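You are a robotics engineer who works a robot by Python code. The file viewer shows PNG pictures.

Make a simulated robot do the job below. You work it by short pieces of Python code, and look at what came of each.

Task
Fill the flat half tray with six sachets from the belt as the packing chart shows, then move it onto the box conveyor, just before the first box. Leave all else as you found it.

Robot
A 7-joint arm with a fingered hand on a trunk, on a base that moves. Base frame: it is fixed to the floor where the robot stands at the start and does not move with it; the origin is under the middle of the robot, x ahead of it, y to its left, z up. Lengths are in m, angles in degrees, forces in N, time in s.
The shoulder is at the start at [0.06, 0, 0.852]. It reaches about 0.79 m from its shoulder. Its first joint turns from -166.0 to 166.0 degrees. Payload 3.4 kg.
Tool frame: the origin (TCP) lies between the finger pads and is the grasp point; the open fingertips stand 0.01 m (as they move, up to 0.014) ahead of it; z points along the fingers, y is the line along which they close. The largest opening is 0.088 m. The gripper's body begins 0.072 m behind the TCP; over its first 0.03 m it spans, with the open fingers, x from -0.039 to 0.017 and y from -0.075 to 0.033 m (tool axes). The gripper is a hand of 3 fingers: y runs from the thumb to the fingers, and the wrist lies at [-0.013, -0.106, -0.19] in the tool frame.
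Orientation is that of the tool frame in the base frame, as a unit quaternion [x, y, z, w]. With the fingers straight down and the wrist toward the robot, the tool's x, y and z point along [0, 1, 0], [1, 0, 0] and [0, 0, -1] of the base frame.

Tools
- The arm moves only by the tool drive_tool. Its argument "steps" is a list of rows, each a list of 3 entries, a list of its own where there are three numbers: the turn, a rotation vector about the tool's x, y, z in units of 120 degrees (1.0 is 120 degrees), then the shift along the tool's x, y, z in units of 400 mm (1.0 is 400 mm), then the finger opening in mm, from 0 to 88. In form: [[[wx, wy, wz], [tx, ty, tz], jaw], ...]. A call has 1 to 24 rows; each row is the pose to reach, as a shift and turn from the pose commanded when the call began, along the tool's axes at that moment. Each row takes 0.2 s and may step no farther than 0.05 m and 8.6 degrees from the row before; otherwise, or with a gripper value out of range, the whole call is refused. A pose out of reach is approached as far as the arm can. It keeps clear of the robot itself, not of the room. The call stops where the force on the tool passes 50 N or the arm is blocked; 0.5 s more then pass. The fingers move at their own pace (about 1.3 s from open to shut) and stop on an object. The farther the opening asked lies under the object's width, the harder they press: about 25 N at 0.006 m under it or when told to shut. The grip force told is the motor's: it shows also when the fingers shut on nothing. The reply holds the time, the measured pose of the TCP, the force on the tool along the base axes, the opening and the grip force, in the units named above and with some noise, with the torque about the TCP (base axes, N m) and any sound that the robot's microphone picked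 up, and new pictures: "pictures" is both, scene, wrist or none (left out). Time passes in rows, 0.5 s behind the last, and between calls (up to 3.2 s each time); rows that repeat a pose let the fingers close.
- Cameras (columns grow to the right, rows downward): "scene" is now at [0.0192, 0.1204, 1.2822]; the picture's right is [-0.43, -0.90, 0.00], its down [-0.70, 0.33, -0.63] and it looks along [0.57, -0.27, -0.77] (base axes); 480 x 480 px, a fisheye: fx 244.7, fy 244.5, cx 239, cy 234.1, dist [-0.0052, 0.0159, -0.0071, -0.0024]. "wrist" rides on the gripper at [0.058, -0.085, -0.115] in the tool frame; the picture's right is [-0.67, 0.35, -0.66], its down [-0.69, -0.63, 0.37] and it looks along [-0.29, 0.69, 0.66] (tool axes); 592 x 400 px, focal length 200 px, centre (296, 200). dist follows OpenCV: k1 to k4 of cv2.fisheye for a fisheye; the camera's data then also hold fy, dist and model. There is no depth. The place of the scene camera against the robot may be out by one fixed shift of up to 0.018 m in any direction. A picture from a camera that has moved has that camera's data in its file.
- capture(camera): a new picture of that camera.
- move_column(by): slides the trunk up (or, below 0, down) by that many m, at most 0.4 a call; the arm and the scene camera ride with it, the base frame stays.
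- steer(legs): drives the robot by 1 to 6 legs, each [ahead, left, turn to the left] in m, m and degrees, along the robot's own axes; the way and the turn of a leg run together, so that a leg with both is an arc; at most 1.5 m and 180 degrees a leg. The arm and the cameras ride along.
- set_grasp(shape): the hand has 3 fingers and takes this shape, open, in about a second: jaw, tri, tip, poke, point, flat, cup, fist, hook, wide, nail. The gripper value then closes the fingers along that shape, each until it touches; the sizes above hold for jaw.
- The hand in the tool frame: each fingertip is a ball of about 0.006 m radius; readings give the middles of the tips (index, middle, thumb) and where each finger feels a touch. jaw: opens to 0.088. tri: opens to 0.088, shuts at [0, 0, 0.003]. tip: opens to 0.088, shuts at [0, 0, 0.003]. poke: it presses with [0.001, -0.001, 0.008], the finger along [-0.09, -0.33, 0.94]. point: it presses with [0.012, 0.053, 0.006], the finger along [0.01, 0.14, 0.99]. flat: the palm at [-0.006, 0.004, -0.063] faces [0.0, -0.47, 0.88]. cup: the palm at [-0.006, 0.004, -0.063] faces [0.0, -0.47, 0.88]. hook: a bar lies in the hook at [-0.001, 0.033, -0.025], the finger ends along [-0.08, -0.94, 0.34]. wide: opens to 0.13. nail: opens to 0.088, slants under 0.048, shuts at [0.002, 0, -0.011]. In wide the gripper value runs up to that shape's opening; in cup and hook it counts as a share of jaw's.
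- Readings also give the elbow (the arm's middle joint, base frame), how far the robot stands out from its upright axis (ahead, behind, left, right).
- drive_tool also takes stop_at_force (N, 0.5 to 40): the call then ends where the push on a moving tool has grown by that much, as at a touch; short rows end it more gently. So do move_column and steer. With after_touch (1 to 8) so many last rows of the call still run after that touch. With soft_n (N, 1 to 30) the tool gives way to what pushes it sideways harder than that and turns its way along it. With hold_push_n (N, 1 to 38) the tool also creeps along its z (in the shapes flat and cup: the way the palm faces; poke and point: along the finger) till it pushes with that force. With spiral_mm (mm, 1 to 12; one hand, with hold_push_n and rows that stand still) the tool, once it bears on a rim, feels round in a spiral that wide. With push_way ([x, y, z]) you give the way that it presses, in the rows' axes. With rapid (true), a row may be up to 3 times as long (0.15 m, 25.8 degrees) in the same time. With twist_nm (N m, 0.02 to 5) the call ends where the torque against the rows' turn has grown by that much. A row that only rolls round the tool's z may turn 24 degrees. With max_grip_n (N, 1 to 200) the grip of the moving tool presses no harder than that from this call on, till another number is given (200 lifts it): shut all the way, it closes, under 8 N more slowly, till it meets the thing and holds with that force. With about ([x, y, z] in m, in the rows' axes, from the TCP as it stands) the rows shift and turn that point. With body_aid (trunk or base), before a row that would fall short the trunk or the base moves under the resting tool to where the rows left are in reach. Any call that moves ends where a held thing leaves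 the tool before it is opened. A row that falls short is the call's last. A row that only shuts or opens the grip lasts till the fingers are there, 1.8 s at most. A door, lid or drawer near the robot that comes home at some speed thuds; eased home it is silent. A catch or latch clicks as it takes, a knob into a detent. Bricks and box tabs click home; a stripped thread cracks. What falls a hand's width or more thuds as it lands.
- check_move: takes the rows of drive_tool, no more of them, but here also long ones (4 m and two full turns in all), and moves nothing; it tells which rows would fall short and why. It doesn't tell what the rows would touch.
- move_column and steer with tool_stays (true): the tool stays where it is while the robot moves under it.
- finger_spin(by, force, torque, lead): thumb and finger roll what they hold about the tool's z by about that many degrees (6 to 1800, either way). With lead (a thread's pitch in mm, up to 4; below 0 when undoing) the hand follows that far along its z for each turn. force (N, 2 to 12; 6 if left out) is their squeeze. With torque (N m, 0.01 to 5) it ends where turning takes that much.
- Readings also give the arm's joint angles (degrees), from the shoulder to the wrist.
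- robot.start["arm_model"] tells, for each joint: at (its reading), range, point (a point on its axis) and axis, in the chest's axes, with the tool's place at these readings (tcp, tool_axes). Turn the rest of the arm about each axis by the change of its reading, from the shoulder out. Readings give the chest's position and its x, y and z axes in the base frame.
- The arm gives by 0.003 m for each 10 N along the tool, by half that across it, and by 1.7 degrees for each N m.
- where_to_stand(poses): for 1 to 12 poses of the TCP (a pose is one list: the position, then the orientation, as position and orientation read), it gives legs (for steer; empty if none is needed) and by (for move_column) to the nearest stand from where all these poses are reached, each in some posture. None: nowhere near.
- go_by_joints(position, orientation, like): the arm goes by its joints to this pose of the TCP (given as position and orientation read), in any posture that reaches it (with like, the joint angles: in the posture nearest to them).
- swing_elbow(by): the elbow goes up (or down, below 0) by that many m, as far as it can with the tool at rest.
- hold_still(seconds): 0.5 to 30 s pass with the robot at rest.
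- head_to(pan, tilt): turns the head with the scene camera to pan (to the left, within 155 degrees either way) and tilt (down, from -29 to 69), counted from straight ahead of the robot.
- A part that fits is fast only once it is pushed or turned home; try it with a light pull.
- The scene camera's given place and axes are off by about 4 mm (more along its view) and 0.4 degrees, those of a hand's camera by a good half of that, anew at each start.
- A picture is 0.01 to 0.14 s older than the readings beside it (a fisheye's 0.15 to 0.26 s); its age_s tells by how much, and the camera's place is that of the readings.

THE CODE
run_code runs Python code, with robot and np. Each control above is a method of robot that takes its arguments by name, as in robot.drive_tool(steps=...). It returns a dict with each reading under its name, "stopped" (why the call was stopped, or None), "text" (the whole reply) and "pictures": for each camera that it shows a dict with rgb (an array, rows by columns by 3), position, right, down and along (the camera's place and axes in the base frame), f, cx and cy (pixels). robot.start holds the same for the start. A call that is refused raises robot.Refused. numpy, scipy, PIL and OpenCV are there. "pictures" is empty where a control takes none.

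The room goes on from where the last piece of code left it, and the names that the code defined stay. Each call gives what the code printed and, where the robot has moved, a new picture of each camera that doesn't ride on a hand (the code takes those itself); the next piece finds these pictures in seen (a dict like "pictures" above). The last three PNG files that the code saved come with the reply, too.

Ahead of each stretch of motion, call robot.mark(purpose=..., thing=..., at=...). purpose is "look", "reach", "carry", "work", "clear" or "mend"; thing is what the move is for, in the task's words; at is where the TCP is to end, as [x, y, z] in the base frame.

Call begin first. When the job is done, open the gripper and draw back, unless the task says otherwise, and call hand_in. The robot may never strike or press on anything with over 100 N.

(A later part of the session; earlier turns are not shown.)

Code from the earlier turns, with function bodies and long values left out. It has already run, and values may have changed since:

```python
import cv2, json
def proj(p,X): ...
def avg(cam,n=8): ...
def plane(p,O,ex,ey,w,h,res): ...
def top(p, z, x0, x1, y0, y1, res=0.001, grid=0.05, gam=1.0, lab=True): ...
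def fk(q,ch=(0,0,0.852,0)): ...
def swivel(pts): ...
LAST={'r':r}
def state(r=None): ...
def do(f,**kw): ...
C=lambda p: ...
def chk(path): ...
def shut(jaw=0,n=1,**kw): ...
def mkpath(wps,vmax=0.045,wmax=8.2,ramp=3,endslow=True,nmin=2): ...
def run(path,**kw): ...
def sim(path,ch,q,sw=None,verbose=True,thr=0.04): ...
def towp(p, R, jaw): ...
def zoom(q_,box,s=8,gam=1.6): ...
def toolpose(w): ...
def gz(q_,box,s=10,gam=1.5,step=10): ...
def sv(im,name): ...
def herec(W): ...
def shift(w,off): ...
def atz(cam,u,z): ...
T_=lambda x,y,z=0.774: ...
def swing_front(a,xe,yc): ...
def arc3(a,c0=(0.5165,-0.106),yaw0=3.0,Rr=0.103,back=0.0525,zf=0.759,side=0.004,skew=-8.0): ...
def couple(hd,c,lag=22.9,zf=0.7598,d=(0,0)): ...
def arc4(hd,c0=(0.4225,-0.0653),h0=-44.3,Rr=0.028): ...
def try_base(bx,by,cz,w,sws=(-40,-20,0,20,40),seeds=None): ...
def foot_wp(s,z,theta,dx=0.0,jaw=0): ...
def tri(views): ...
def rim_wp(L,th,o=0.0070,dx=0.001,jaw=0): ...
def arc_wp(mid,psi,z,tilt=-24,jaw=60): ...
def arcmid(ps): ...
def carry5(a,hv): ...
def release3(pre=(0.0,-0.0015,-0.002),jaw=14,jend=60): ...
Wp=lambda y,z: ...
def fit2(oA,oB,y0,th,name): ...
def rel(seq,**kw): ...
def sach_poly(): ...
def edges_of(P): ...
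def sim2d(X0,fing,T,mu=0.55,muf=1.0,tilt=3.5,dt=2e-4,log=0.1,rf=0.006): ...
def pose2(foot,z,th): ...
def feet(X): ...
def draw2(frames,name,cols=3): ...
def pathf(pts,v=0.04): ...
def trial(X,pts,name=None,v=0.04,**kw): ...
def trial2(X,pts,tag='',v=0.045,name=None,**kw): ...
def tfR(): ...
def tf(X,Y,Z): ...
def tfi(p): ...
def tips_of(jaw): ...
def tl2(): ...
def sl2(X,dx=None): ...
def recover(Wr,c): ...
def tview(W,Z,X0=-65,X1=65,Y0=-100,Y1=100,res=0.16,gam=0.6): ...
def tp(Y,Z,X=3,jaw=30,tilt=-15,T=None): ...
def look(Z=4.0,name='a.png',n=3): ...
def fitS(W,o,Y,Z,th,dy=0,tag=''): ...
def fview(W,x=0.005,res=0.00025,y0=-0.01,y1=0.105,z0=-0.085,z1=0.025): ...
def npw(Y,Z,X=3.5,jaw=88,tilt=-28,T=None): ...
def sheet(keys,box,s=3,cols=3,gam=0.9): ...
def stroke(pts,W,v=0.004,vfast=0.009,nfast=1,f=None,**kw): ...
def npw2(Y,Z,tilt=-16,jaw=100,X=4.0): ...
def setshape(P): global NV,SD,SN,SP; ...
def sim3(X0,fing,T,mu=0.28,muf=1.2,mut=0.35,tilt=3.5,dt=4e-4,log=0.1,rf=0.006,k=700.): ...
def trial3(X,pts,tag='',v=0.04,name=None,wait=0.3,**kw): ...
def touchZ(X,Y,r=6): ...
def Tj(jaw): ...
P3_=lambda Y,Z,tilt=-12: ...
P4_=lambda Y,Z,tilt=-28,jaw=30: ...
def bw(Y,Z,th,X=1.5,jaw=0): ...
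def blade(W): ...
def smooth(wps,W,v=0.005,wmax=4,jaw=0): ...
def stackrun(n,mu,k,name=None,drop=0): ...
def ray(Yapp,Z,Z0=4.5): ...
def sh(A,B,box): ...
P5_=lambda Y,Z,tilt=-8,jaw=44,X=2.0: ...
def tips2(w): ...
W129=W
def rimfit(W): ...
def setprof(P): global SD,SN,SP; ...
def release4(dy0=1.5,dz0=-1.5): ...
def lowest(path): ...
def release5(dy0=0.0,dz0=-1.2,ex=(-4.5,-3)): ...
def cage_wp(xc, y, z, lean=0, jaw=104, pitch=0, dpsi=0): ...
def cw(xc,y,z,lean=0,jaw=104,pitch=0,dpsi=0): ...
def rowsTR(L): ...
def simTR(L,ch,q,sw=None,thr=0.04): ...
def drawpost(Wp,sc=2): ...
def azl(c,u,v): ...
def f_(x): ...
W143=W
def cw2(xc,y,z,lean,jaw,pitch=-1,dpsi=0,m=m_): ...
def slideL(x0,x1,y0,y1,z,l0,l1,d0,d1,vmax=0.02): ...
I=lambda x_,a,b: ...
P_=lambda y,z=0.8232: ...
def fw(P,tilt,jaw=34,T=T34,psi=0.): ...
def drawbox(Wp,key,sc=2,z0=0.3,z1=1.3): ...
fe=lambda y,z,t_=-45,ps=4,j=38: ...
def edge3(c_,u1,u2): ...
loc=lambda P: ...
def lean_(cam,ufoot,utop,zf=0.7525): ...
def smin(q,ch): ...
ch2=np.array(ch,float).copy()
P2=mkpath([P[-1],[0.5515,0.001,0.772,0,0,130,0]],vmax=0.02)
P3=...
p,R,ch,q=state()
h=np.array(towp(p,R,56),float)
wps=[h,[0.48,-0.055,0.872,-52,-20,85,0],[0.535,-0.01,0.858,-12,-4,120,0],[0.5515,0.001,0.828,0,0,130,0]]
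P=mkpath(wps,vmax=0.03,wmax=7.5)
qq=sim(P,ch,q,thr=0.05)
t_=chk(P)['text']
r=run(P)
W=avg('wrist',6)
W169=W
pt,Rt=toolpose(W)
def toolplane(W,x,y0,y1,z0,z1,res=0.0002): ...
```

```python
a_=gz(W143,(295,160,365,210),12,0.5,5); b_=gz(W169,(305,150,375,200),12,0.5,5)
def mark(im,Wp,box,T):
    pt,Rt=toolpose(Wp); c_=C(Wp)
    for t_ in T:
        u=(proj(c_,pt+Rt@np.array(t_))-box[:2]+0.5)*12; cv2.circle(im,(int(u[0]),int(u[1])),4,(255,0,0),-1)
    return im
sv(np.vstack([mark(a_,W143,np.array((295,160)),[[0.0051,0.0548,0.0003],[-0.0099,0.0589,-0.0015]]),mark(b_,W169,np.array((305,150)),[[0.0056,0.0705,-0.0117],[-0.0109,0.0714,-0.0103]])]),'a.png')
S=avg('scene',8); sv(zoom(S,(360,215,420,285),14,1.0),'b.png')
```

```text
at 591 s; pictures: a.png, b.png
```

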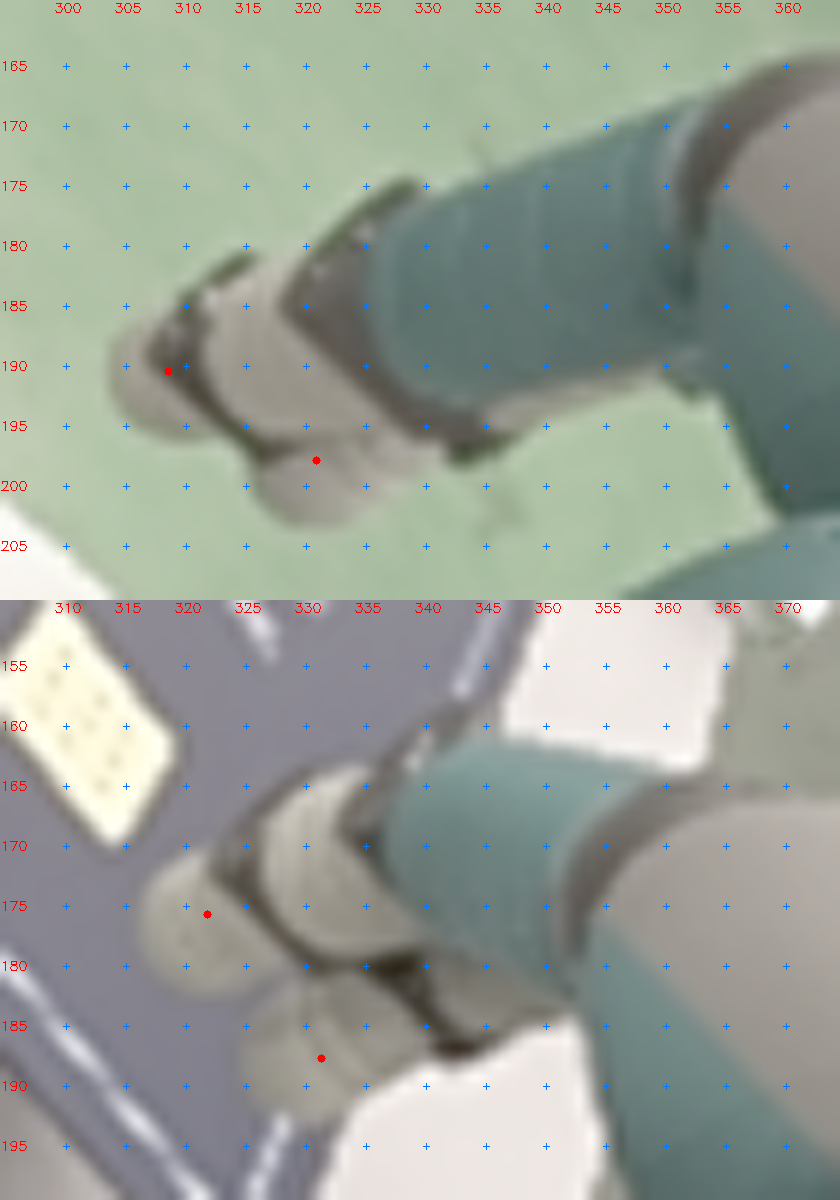

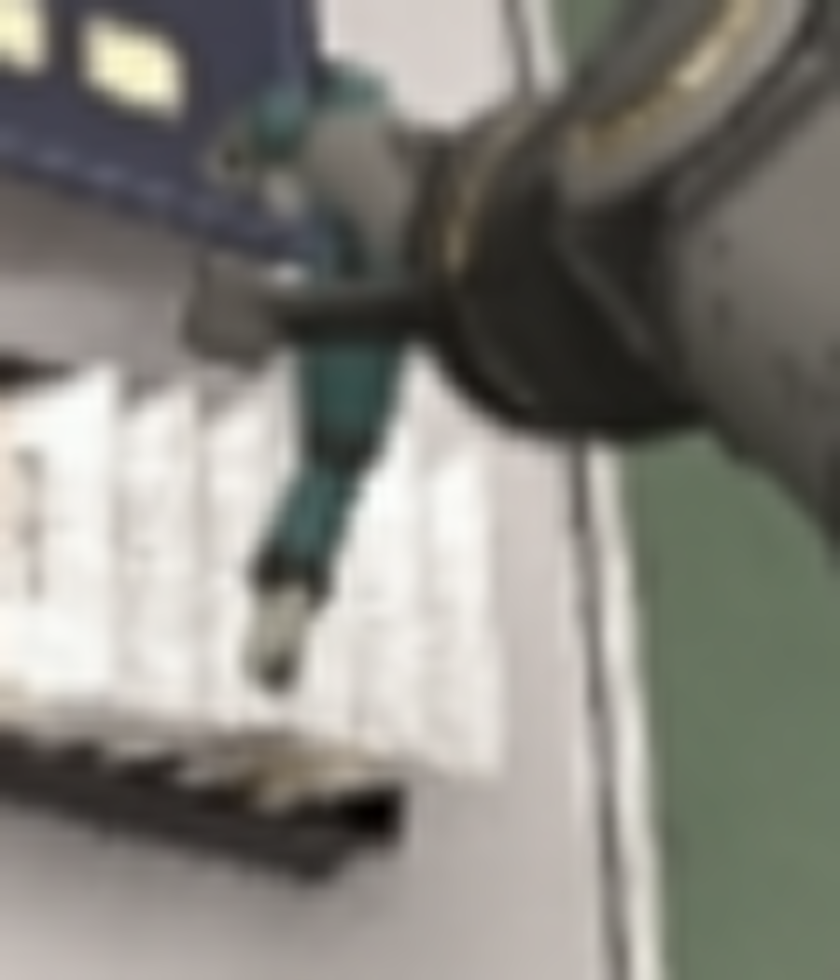

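```python
def onx(Wp,u,v,x):
    pt,Rt=toolpose(Wp); c_=C(Wp); o_=Rt.T@(c_['position']-pt); d=Rt.T@ray(c_,u,v); return ((o_+d*(x-o_[0])/d[0])*1e3).round(1)
for nm,Wp,pts,x0 in (('106',W143,[(308.5,190.4),(315,189),(327.5,185.5),(361,178)],0.0051),('130',W169,[(321.7,175.7),(330,172),(342,168.5),(361,178)],0.0056),('44',W129,[(297.5,209),(307.5,202),(322,188),(361,178)],0.0049)):
    for dx in (0,0.002,0.004):
        P=[onx(Wp,u,v,x0+dx*i/2) for i,(u,v) in enumerate(pts)]; print(nm,dx,[p_[1:].tolist() for p_ in P],[round(float(np.linalg.norm(a-b)),1) for a,b in zip(P[:-1],P[1:])],[round(float(np.degrees(np.arctan2(a[1]-b[1],a[2]-b[2])))) for a,b in zip(P[:-1],P[1:])])
```

```text
106 0 [[54.9, 0.4], [49.9, -10.4], [43.2, -27.7], [27.4, -62.2]] [11.9, 18.6, 37.9] [25, 21, 25]
106 0.002 [[54.9, 0.4], [47.4, -12.4], [38.5, -30.9], [21.1, -65.2]] [14.9, 20.6, 38.5] [30, 26, 27]
106 0.004 [[54.9, 0.4], [45.0, -14.3], [33.8, -34.1], [14.9, -68.1]] [17.8, 22.8, 39.0] [34, 29, 29]
130 0 [[70.6, -11.6], [67.5, -23.2], [59.6, -39.0], [26.3, -62.7]] [12.0, 17.7, 40.9] [15, 27, 55]
130 0.002 [[70.6, -11.6], [64.7, -24.9], [54.2, -41.8], [20.1, -65.7]] [14.6, 19.9, 41.7] [24, 32, 55]
130 0.004 [[70.6, -11.6], [61.9, -26.6], [48.9, -44.6], [13.9, -68.6]] [17.5, 22.3, 42.5] [30, 36, 56]
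44 0 [[29.2, 2.8], [32.7, -8.4], [44.6, -20.9], [27.8, -62.0]] [11.7, 17.3, 44.4] [-17, -44, 22]
44 0.002 [[29.2, 2.8], [30.5, -10.3], [39.8, -24.3], [21.5, -65.0]] [13.2, 16.8, 44.6] [-6, -34, 24]
44 0.004 [[29.2, 2.8], [28.3, -12.3], [35.1, -27.8], [15.3, -67.9]] [15.3, 17.0, 44.8] [3, -24, 26]
at 591 s; pictures: none, as the robot has not moved
```

```python
p,R,ch,q=state(); hh,off=herec(W169); print(off)
h=np.array(towp(p,R,130),float); g=shift([0.5510,0.0008,0.7708,0,0,130,0],off)
P=mkpath([h,g],vmax=0.015,ramp=3); print(len(P))
r=run(P); print(r['fingertips']); W=avg('wrist',5); W170=W; pt,Rt=toolpose(W); print('tips',np.round([pt+Rt@t_ for t_ in r['fingertips']],4))
sv(cv2.resize(W['rgb'][60:400,120:460],None,fx=3.3,fy=3.3,interpolation=cv2.INTER_CUBIC),'a.png'); sv(top(C(W),0.778,0.47,0.68,-0.10,0.16,0.00022,0.01,gam=0.7),'b.png')
```

```text
[0.0005 0.001  0.0004]
6
t 592.3 pos [0.5504, 0.0015, 0.7695] q [0.707, 0.708, 0.0, 0.001] F [0.2, -0.3, 0.2] w 0.1297 gf 0.0 stopped None
   joints [18.6, 23.9, 5.9, 109.2, 29.5, 12.5, -41.0] elbow [0.2001, 0.0387, 1.1444] chest [0.0088, 0.0812, 0.9211] base [0.0087, 0.0798, 0.1]
   >> joints allow a turn about the tool's z of: [150.0, -120.0]
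[[0.0056, 0.0705, -0.0117], [-0.0109, 0.0714, -0.0103], [-0.0001, -0.0713, -0.0128]]
tips [[ 0.6216  0.0067  0.7814]
 [ 0.6225 -0.0098  0.78  ]
 [ 0.4798  0.0009  0.7826]]
at 593 s; pictures: scene, a.png, b.png
```

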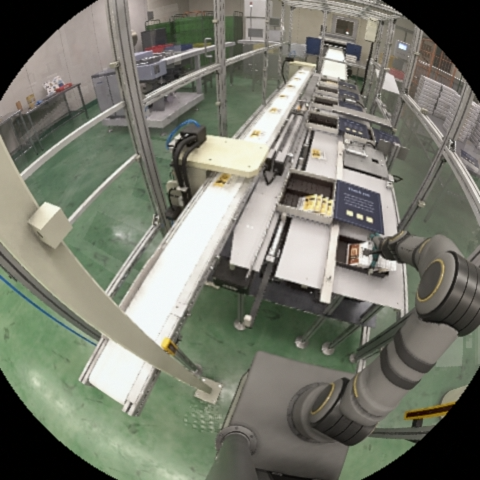

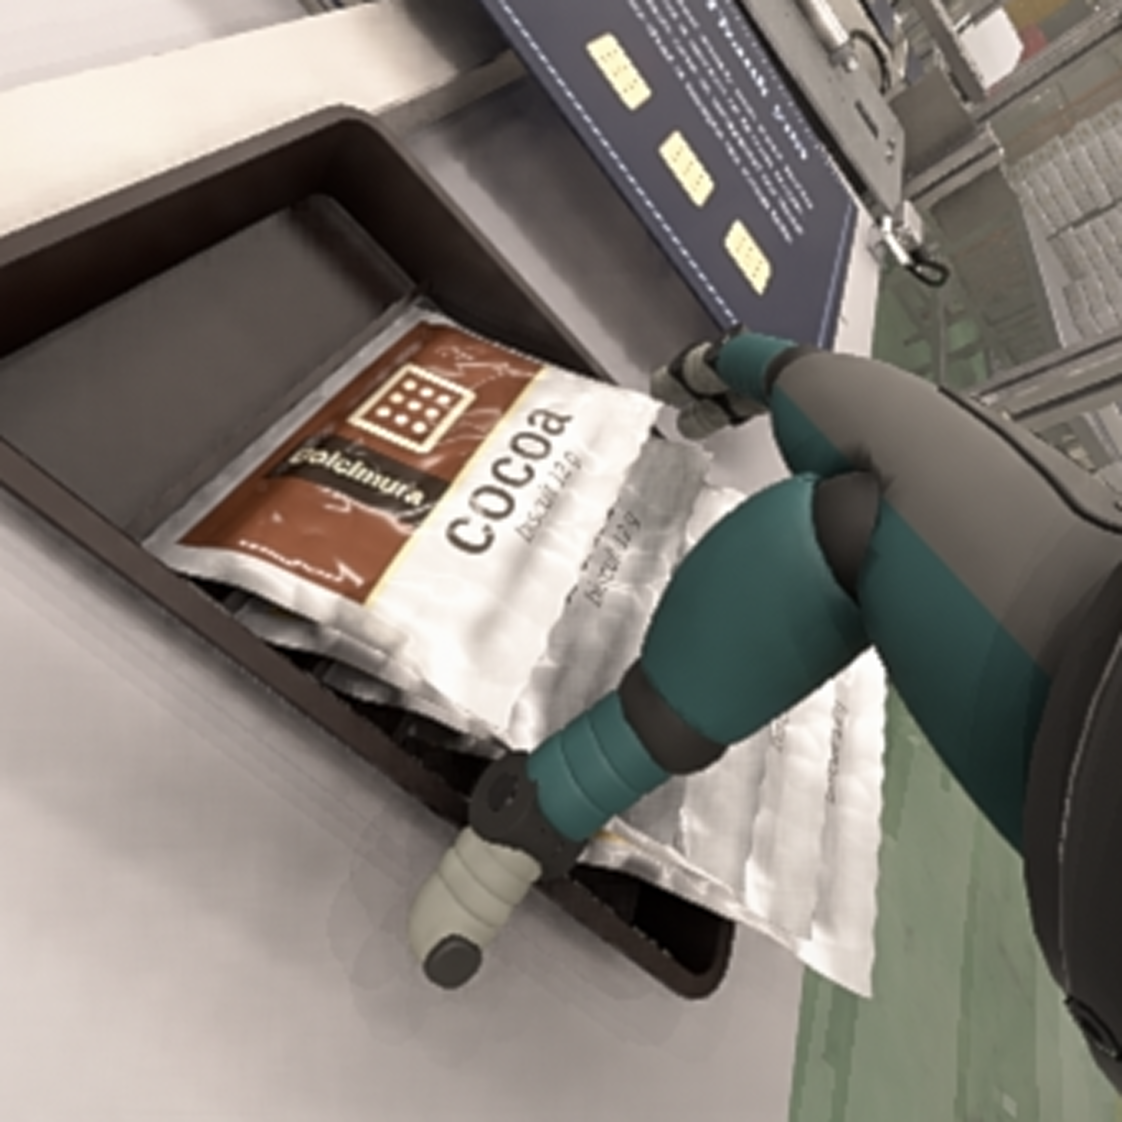

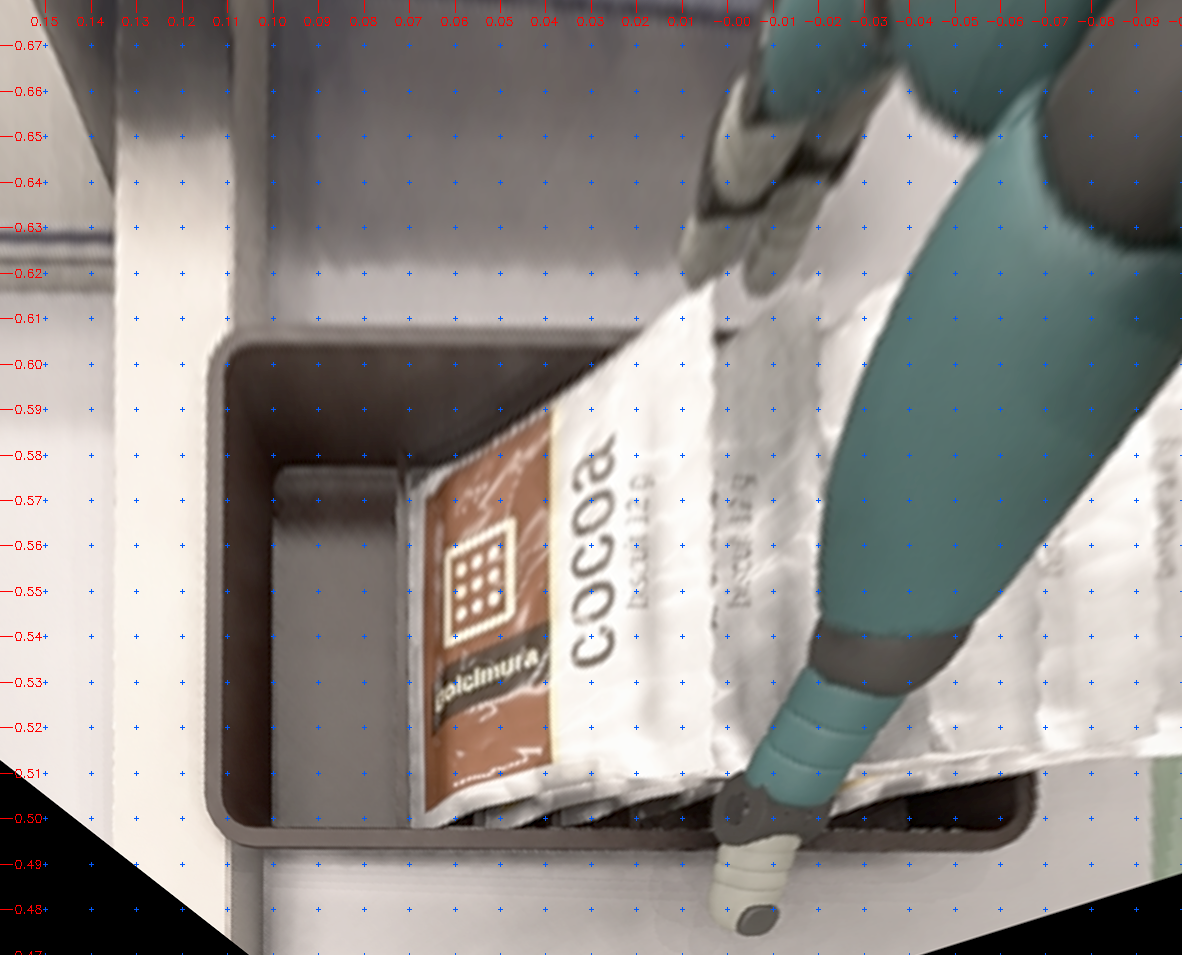

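```python
import inspect
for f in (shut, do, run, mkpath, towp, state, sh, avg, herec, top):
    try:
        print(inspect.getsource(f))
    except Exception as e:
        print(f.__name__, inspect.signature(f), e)
W171=avg('wrist',4)
sv(W171['rgb'] if isinstance(W171,dict) else W171,'w171')
```

```text
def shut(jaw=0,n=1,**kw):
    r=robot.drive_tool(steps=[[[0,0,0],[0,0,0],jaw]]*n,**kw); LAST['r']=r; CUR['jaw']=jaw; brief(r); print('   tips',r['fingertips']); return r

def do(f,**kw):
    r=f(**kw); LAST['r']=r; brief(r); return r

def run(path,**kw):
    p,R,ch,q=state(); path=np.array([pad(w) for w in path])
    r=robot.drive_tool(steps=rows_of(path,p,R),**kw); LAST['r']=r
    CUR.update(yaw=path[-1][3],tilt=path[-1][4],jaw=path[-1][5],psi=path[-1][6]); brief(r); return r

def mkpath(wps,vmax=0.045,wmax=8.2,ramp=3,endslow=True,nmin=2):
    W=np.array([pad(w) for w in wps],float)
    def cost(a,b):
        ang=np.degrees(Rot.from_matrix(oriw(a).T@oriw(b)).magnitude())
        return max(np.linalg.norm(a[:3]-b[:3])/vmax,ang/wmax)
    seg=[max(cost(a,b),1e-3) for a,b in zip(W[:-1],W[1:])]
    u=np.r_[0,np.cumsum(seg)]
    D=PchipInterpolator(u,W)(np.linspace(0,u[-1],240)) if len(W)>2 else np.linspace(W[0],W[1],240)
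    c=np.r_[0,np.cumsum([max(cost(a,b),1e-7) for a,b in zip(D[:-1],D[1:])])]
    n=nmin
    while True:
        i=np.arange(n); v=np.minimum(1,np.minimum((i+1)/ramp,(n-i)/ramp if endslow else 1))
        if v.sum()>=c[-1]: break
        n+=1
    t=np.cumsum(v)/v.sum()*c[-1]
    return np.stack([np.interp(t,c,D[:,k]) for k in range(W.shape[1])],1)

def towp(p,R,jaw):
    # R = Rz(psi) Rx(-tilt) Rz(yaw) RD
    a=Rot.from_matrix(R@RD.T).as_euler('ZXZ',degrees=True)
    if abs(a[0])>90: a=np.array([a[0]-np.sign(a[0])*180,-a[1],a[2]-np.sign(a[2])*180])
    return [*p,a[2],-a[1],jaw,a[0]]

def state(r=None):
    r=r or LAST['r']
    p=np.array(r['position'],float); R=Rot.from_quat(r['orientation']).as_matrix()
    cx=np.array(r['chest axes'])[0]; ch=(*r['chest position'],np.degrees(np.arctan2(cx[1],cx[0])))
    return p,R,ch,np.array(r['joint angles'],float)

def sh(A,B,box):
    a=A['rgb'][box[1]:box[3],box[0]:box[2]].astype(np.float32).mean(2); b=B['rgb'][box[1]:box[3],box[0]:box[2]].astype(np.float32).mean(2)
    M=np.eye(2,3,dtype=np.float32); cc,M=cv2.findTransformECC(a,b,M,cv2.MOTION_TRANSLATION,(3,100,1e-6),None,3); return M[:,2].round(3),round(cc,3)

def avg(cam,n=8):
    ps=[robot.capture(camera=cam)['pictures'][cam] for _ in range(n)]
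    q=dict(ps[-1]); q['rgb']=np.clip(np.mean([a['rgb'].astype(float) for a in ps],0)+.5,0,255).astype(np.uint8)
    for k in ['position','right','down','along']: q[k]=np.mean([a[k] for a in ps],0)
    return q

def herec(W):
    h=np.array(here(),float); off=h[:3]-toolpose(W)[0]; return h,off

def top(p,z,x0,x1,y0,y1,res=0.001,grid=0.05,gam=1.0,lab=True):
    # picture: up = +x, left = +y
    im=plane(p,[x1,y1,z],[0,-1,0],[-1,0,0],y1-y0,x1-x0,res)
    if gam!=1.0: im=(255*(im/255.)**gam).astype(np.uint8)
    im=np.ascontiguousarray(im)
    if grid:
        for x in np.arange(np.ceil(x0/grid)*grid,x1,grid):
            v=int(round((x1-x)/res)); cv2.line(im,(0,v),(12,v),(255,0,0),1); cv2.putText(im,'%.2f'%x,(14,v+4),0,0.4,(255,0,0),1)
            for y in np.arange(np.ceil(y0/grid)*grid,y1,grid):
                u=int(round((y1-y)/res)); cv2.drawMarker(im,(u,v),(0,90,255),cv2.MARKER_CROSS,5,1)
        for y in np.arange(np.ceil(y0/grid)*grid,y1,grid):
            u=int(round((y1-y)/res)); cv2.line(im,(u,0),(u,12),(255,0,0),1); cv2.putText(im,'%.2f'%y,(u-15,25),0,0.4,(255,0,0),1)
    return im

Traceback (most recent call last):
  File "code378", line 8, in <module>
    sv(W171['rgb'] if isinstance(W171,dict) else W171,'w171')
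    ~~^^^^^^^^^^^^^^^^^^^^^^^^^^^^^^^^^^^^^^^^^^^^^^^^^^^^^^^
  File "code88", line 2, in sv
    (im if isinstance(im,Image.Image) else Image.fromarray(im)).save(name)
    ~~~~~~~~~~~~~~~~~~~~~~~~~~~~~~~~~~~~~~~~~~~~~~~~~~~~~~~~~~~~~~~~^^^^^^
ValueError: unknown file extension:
at 597 s; pictures: none, as the robot has not moved
```

```python
sv(cv2.resize(W171['rgb'],None,fx=2,fy=2,interpolation=cv2.INTER_CUBIC),'w171.png')
S171=avg('scene',4)
sv(cv2.resize(S171['rgb'],None,fx=2,fy=2,interpolation=cv2.INTER_CUBIC),'s171.png')
print(LAST['r']['text'])
```

```text
time_s: 592.3
position: [0.5504, 0.0015, 0.7695]
orientation: [0.707, 0.708, 0.0, 0.001]
ft_force: [0.2, -0.3, 0.2]
ft_torque: [0.01, 0.01, 0.01]
gripper_width: 0.1297
grasp_force: 0.0
shape: wide
fingertips: [[0.0056, 0.0705, -0.0117], [-0.0109, 0.0714, -0.0103], [-0.0001, -0.0713, -0.0128]]
joint angles: [18.6, 23.9, 5.9, 109.2, 29.5, 12.5, -41.0]
elbow: [0.2001, 0.0387, 1.1444]
joints allow a turn about the tool's z of: [150.0, -120.0]
trunk travel left (down, up): [-0.395, 0.195]
robot x, y, heading: [0.0087, 0.0798, 0.1]
stands out: [0.624, 0.279, 0.275, 0.275]
chest position: [0.0088, 0.0812, 0.9211]
chest axes: [[1.0, -0.0031, 0.0002], [0.0031, 1.0, -0.0004], [-0.0002, 0.0004, 1.0]]
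head pan, tilt: [20.0, 49.9]
at 601 s; pictures: w171.png, s171.png
```

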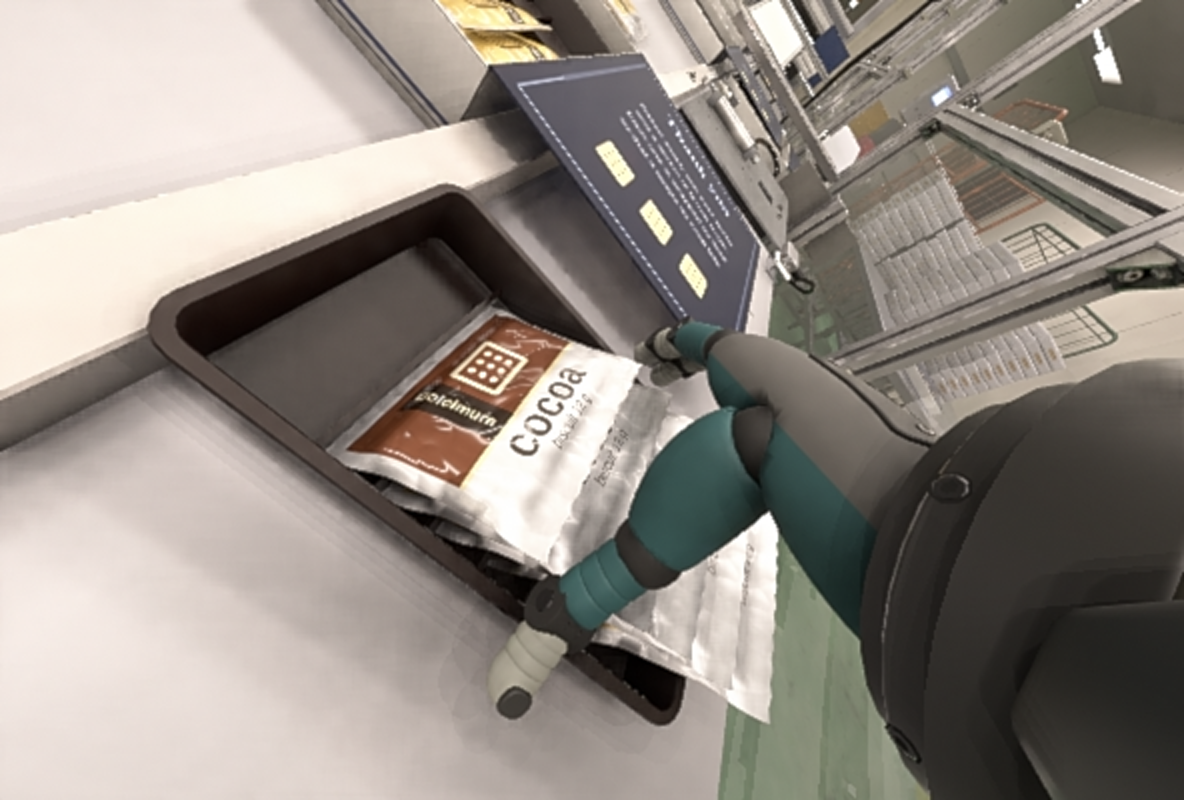

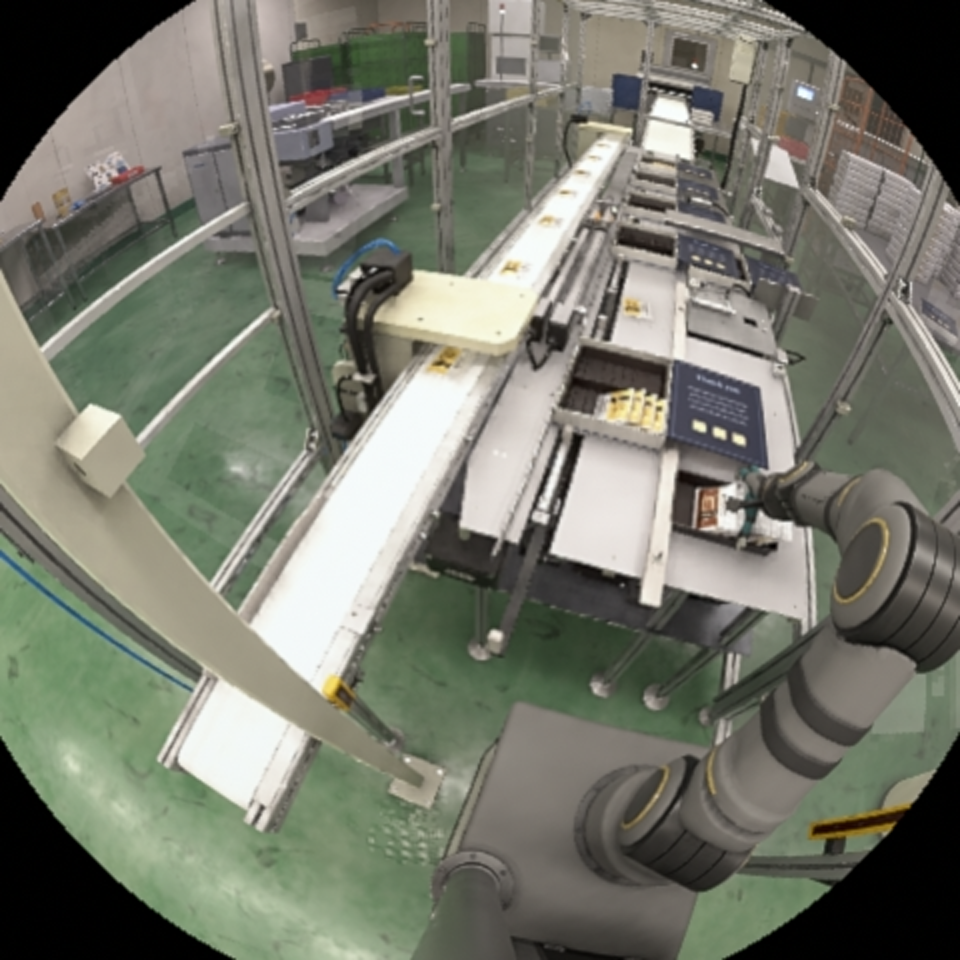

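```python
robot.mark(purpose='reach',thing='filled half tray',at=[0.5504,0.0015,0.7695])
r=shut(0,1,max_grip_n=5)
print(r['text'])
W172=avg('wrist',4)
sv(cv2.resize(W172['rgb'],None,fx=2,fy=2,interpolation=cv2.INTER_CUBIC),'w172.png')
```

```text
t 602.1 pos [0.5503, 0.0015, 0.7699] q [0.707, 0.708, -0.001, 0.001] F [0.1, -0.1, 2.5] w 0.1188 gf 5.0 stopped None
   joints [18.4, 23.8, 5.7, 109.1, 29.3, 12.8, -40.9] elbow [0.2003, 0.0398, 1.1459] chest [0.0088, 0.0812, 0.9211] base [0.0087, 0.0798, 0.1]
   >> mean force: [0.21, 0.09, 0.45]
   >> touch: [[0.0047, 0.0565, -0.0076], [-0.0089, 0.0571, -0.0046], [-0.0006, -0.0621, -0.0071]]
   >> joints allow a turn about the tool's z of: [150.0, -120.0]
   tips [[0.0046, 0.0622, -0.0057], [-0.0098, 0.0618, -0.0041], [-0.0003, -0.067, -0.0088]]
time_s: 602.1
position: [0.5503, 0.0015, 0.7699]
orientation: [0.707, 0.708, -0.001, 0.001]
ft_force: [0.1, -0.1, 2.5]
mean force: [0.21, 0.09, 0.45]
ft_torque: [0.02, 0.1, 0.03]
gripper_width: 0.1188
grasp_force: 5.0
shape: wide
fingertips: [[0.0046, 0.0622, -0.0057], [-0.0098, 0.0618, -0.0041], [-0.0003, -0.067, -0.0088]]
touch: [[0.0047, 0.0565, -0.0076], [-0.0089, 0.0571, -0.0046], [-0.0006, -0.0621, -0.0071]]
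joint angles: [18.4, 23.8, 5.7, 109.1, 29.3, 12.8, -40.9]
elbow: [0.2003, 0.0398, 1.1459]
joints allow a turn about the tool's z of: [150.0, -120.0]
trunk travel left (down, up): [-0.395, 0.195]
robot x, y, heading: [0.0087, 0.0798, 0.1]
stands out: [0.616, 0.279, 0.275, 0.275]
chest position: [0.0088, 0.0812, 0.9211]
chest axes: [[1.0, -0.0031, 0.0003], [0.0031, 1.0, -0.0004], [-0.0003, 0.0004, 1.0]]
head pan, tilt: [20.0, 49.9]
at 602 s; pictures: scene, w172.png
```

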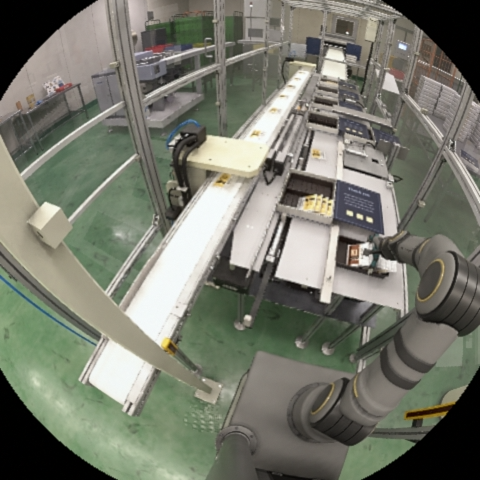

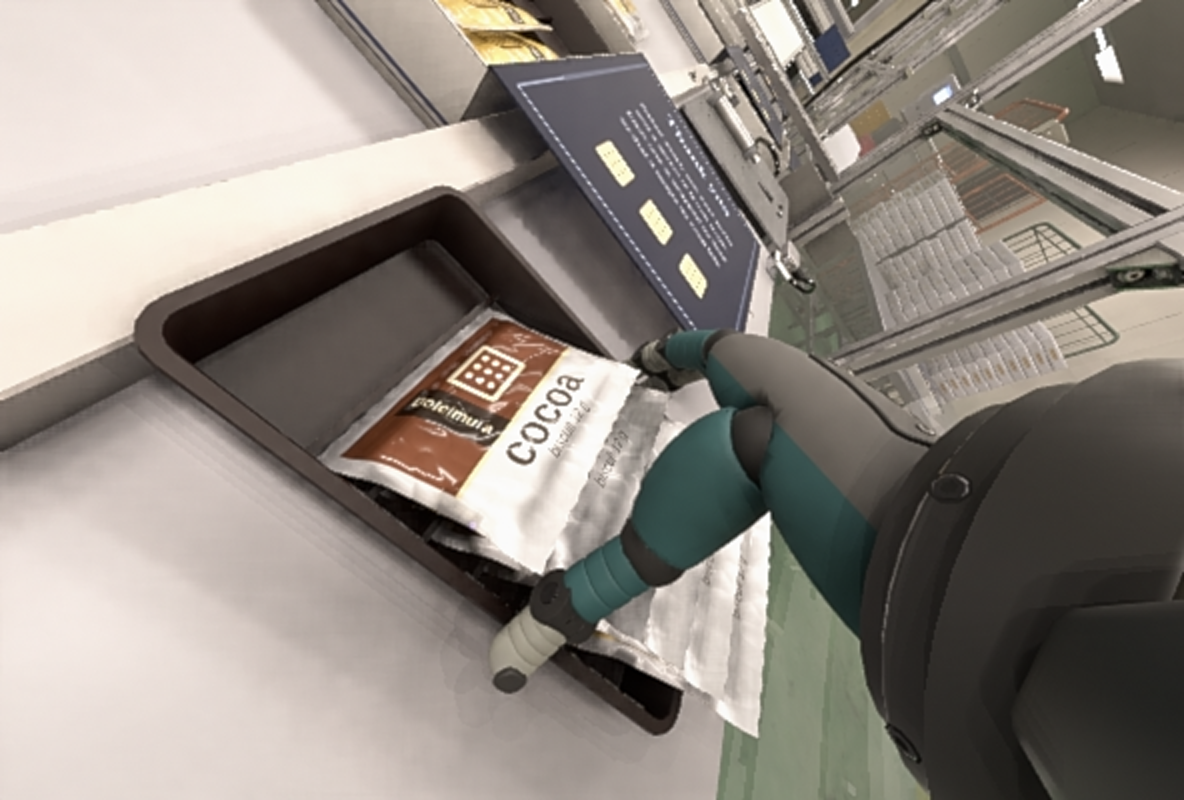

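```python
robot.mark(purpose='carry',thing='filled half tray',at=[0.553,0.220,0.770])
p,R,ch,q=state()
w0=towp(p,R,0); print(np.round(w0,4))
path=[[0.5503,0.0012,0.7712,0,0,0,0],[0.5503,0.0006,0.7732,0,0,0,0],[0.5503,0.0000,0.7752,0,0,0,0],[0.5503,-0.0002,0.7762,0,0,0,0]]
r=run(path)
print(r['text'])
W173=avg('wrist',4)
sv(cv2.resize(W173['rgb'],None,fx=2,fy=2,interpolation=cv2.INTER_CUBIC),'w173.png')
for nm,b in dict(nearcorner=(60,140,110,200),farcorner=(195,85,245,125),cocoa=(200,170,290,240),lowend=(310,335,350,375),lid=(270,40,360,150)).items():
    try: print(nm,sh(W172,W173,b))
    except Exception as e: print(nm,'x')
```

```text
[0.5503 0.0015 0.7699 0.0405 0.162  0.     0.0405]
t 603.6 pos [0.5501, 0.0007, 0.7755] q [0.707, 0.708, 0.0, 0.001] F [0.0, 1.5, 0.8] w 0.1114 gf 4.8 stopped None
   joints [18.2, 23.1, 5.0, 108.7, 28.9, 13.8, -40.4] elbow [0.1972, 0.0399, 1.1483] chest [0.0087, 0.0812, 0.9211] base [0.0087, 0.0798, 0.1]
   >> touch: [[0.0046, 0.0537, -0.0011], -, [0.0, -0.0616, -0.0005]]
   >> joints allow a turn about the tool's z of: [150.0, -120.0]
time_s: 603.6
position: [0.5501, 0.0007, 0.7755]
orientation: [0.707, 0.708, 0.0, 0.001]
ft_force: [0.0, 1.5, 0.8]
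ft_torque: [-0.02, 0.05, 0.02]
gripper_width: 0.1114
grasp_force: 4.8
shape: wide
fingertips: [[0.0051, 0.0583, -0.0043], [-0.009, 0.0595, -0.0032], [0.0001, -0.0617, -0.0066]]
touch: [[0.0046, 0.0537, -0.0011], -, [0.0, -0.0616, -0.0005]]
joint angles: [18.2, 23.1, 5.0, 108.7, 28.9, 13.8, -40.4]
elbow: [0.1972, 0.0399, 1.1483]
joints allow a turn about the tool's z of: [150.0, -120.0]
trunk travel left (down, up): [-0.395, 0.195]
robot x, y, heading: [0.0087, 0.0798, 0.1]
stands out: [0.614, 0.279, 0.275, 0.275]
chest position: [0.0087, 0.0812, 0.9211]
chest axes: [[1.0, -0.0031, 0.0003], [0.0031, 1.0, -0.0004], [-0.0003, 0.0004, 1.0]]
head pan, tilt: [20.0, 49.9]
nearcorner (array([-7.09 ,  7.877], dtype=float32), 0.989)
farcorner (array([-6.182,  5.212], dtype=float32), 0.991)
cocoa (array([-7.311,  4.316], dtype=float32), 0.965)
lowend (array([-9.854,  3.707], dtype=float32), 0.9)
lid (array([-4.791,  1.921], dtype=float32), 0.942)
at 604 s; pictures: scene, w173.png
```

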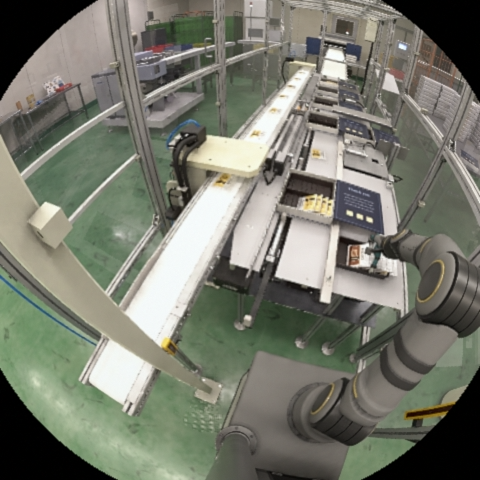

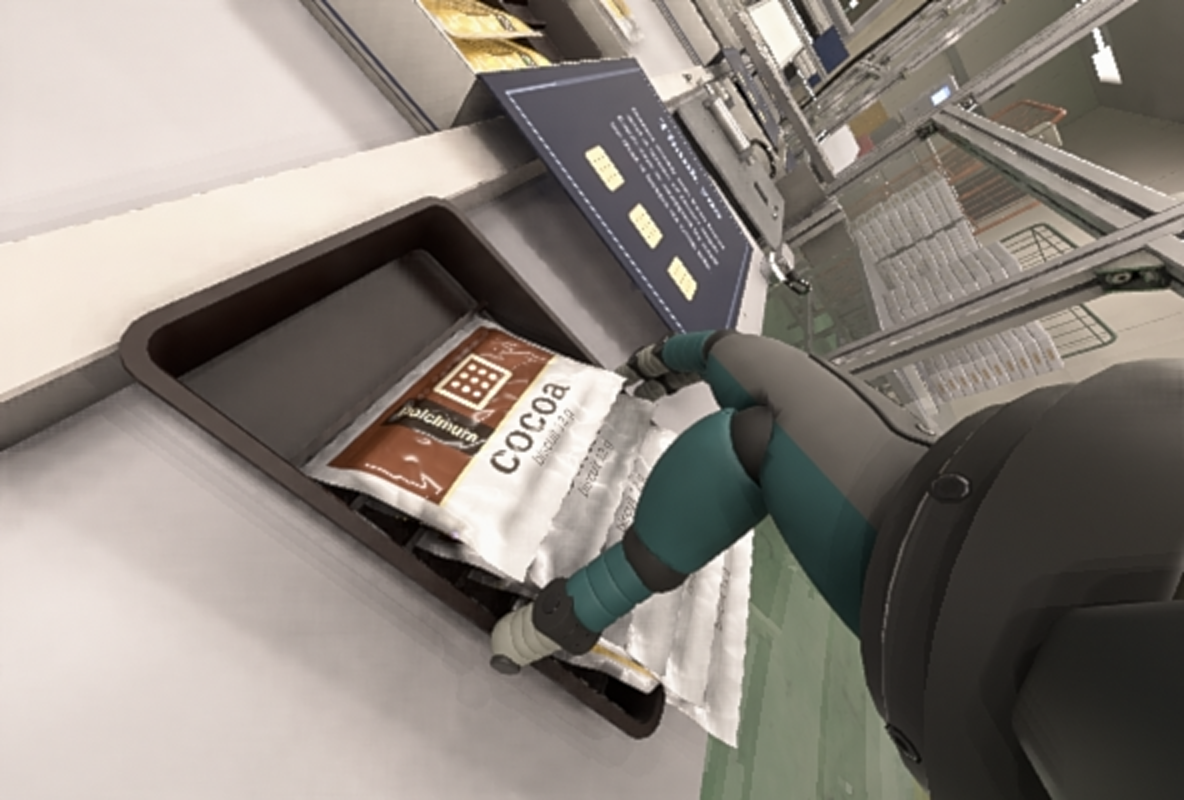

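```python
def prof(W,xt,y0,y1,z0,z1,res=0.00015,pts=[]):
    p,R=toolpose(W)
    o=p+R@np.array([xt,y0,z0])
    im=np.ascontiguousarray(plane(C(W),o,R[:,1],R[:,2],y1-y0,z1-z0,res))
    for y in np.arange(np.ceil(y0/0.01)*0.01,y1,0.01):
        for z in np.arange(np.ceil(z0/0.01)*0.01,z1,0.01):
            cv2.drawMarker(im,(int((y-y0)/res),int((z-z0)/res)),(0,90,255),cv2.MARKER_CROSS,5,1)
        cv2.putText(im,'%.2f'%y,(int((y-y0)/res)-15,12),0,0.4,(255,0,0),1)
    for z in np.arange(np.ceil(z0/0.01)*0.01,z1,0.01):
        cv2.putText(im,'%.2f'%z,(2,int((z-z0)/res)+4),0,0.4,(255,0,0),1)
    for (y,z,rad,col) in pts:
        cv2.circle(im,(int((y-y0)/res),int((z-z0)/res)),max(2,int(rad/res)),col,1)
    return im
a=prof(W172,0,-0.085,0.0,-0.07,0.015,pts=[(-0.067,-0.0088,0.006,(255,0,0)),(-0.0621,-0.0071,0,(0,255,0))])
b=prof(W172,0.005,0.0,0.085,-0.07,0.015,pts=[(0.0622,-0.0057,0.006,(255,0,0)),(0.0565,-0.0076,0,(0,255,0))])
sv(np.hstack([a,b]),'prof.png')
```

```text
at 604 s; pictures: prof.png
```

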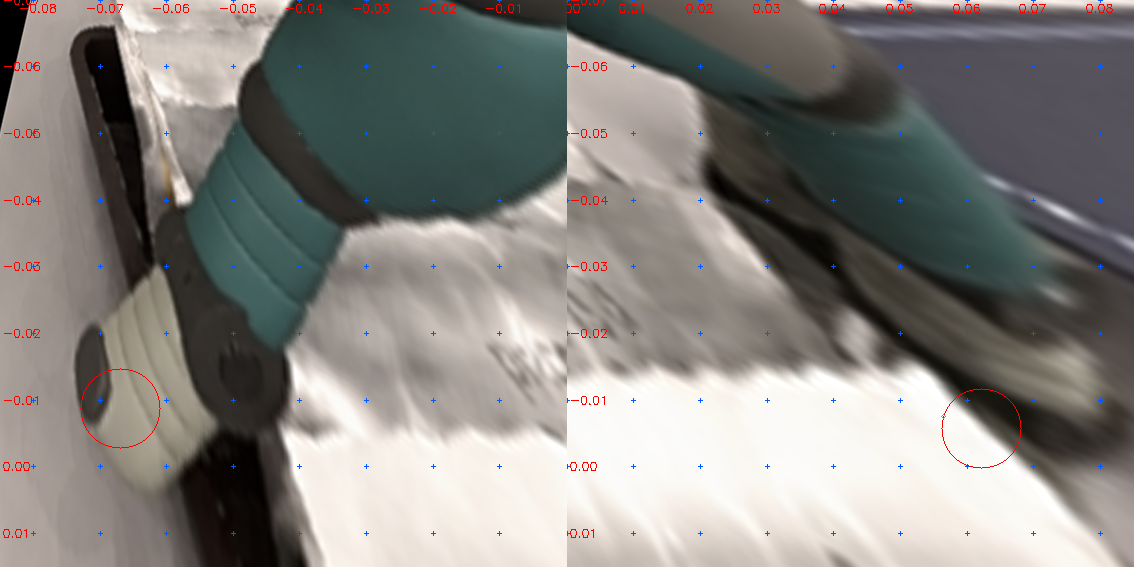

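```python
names=sorted([k for k in globals() if k[0]=='W' and k[1:].isdigit() and isinstance(globals()[k],dict) and 'rgb' in globals()[k]],key=lambda s:int(s[1:]))
print(len(names))
ims=[]
for k in names:
    im=globals()[k]['rgb']
    if im.shape[:2]!=(400,592): continue
    c=cv2.resize(im[130:370,230:430],None,fx=0.5,fy=0.5,interpolation=cv2.INTER_AREA).copy()
    cv2.putText(c,k[1:],(2,12),0,0.45,(255,0,0),1); ims.append(c)
while len(ims)%16: ims.append(np.zeros_like(ims[0]))
sv(np.vstack([np.hstack(ims[i:i+16]) for i in range(0,len(ims),16)]),'sheet.png')
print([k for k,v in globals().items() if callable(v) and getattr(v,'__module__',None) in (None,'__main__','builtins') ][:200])
```

```text
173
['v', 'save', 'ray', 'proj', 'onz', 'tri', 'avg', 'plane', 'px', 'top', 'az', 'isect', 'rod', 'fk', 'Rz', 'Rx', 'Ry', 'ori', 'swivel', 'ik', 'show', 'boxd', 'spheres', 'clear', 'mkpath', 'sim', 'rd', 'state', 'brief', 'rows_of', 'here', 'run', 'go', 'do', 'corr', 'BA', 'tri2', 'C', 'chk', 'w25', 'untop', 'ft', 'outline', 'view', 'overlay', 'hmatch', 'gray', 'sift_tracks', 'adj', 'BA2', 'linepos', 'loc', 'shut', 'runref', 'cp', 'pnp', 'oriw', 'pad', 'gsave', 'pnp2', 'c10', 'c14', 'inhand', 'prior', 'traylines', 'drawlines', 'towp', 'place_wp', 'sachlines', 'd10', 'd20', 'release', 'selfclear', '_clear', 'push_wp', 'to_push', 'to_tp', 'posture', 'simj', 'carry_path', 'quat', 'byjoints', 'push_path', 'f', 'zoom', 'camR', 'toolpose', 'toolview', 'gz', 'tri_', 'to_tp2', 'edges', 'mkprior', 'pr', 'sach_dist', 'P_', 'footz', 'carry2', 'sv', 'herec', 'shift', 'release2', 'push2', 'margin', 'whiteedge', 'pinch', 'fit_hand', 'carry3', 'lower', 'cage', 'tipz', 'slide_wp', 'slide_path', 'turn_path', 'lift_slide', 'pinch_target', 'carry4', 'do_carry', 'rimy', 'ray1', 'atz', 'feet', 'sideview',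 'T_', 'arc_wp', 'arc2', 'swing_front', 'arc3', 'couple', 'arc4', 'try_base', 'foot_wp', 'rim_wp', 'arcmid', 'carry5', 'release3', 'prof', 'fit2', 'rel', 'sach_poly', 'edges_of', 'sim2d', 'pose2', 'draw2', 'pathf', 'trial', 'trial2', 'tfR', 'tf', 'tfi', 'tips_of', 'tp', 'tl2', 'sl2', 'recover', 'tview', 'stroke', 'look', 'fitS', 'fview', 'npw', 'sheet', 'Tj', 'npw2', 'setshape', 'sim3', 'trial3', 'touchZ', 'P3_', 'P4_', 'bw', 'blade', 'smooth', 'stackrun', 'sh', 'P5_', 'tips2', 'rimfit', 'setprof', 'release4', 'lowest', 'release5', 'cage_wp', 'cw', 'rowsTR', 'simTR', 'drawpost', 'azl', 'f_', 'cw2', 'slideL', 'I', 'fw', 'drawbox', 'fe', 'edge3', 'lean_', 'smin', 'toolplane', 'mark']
at 604 s; pictures: sheet.png
```

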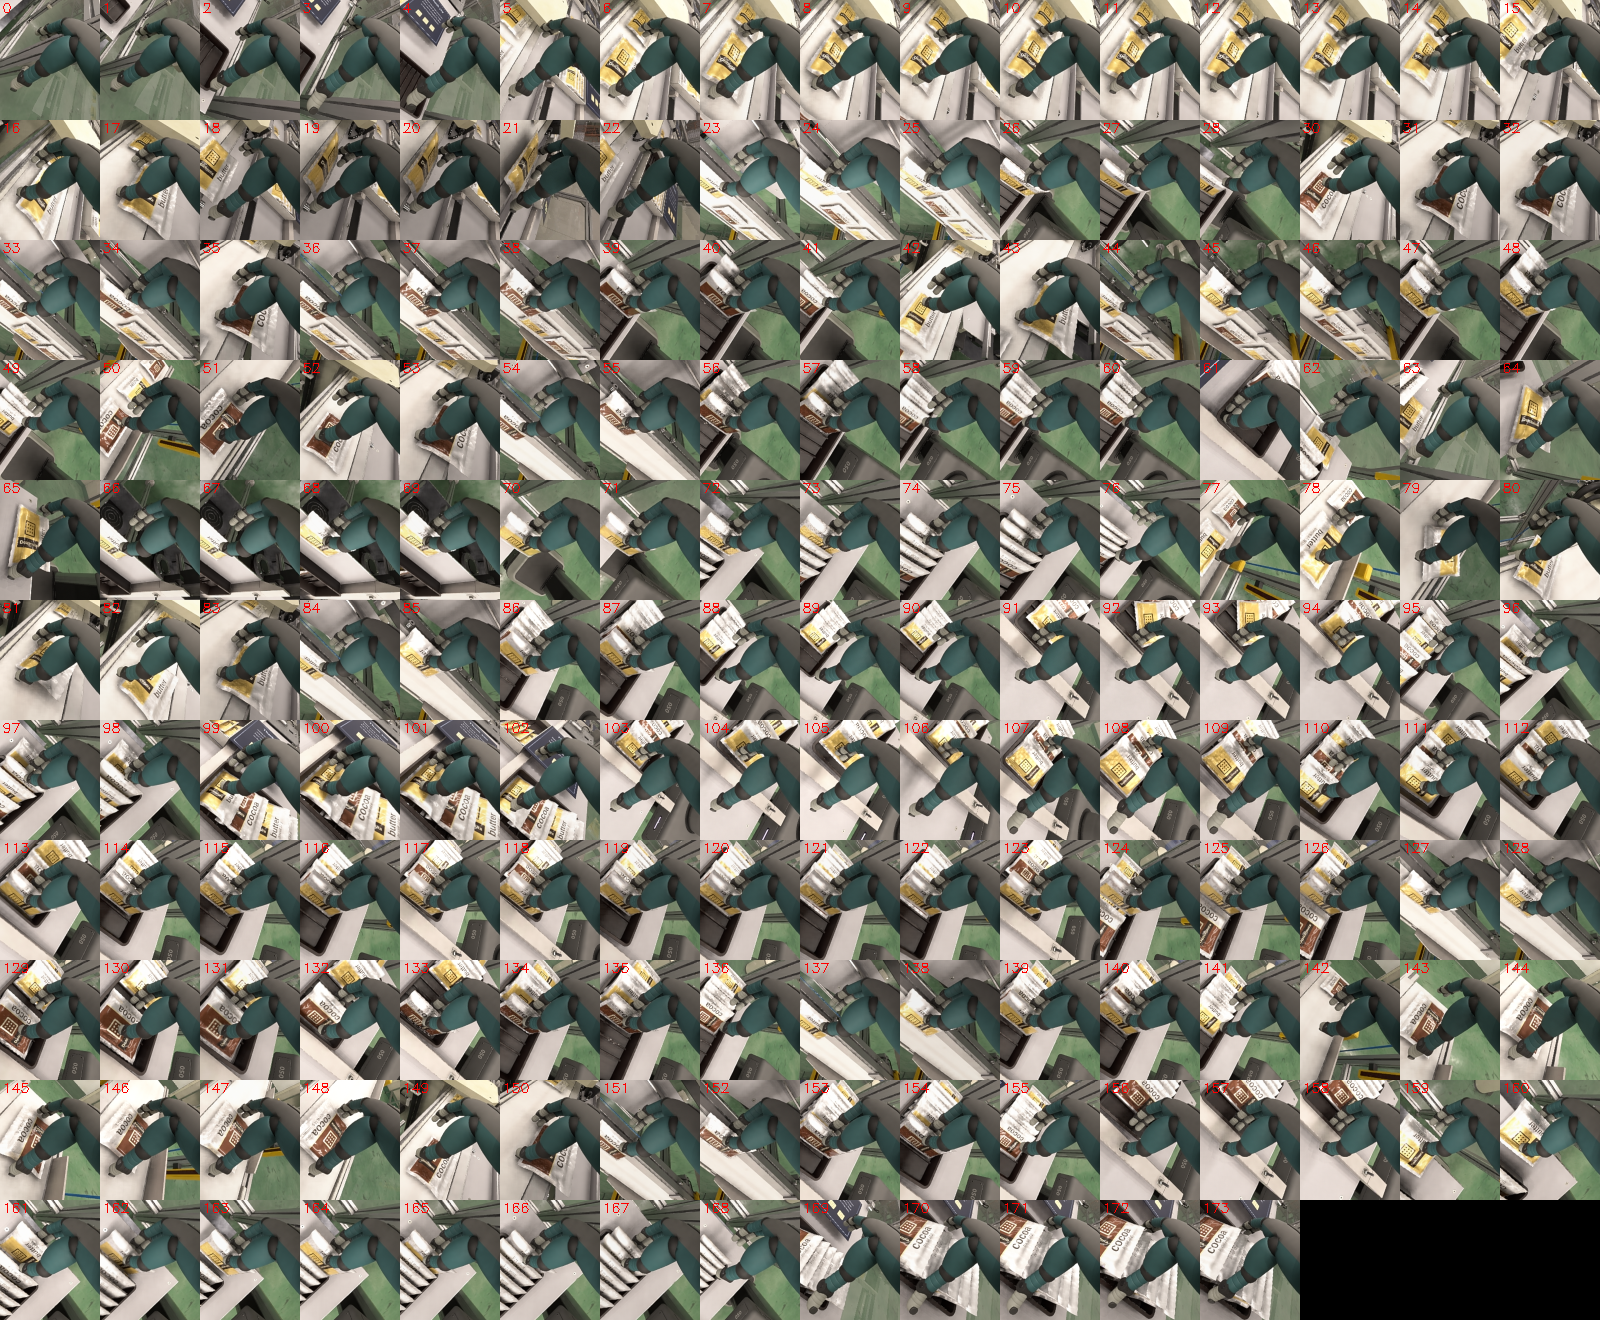

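```python
ims=[cv2.resize(globals()[k]['rgb'][140:340,240:420],None,fx=3,fy=3,interpolation=cv2.INTER_CUBIC) for k in ['W30','W42','W61','W52','W82','W171']]
sv(np.vstack([np.hstack(ims[:3]),np.hstack(ims[3:])]),'fing.png')
```

```text
at 604 s; pictures: fing.png
```

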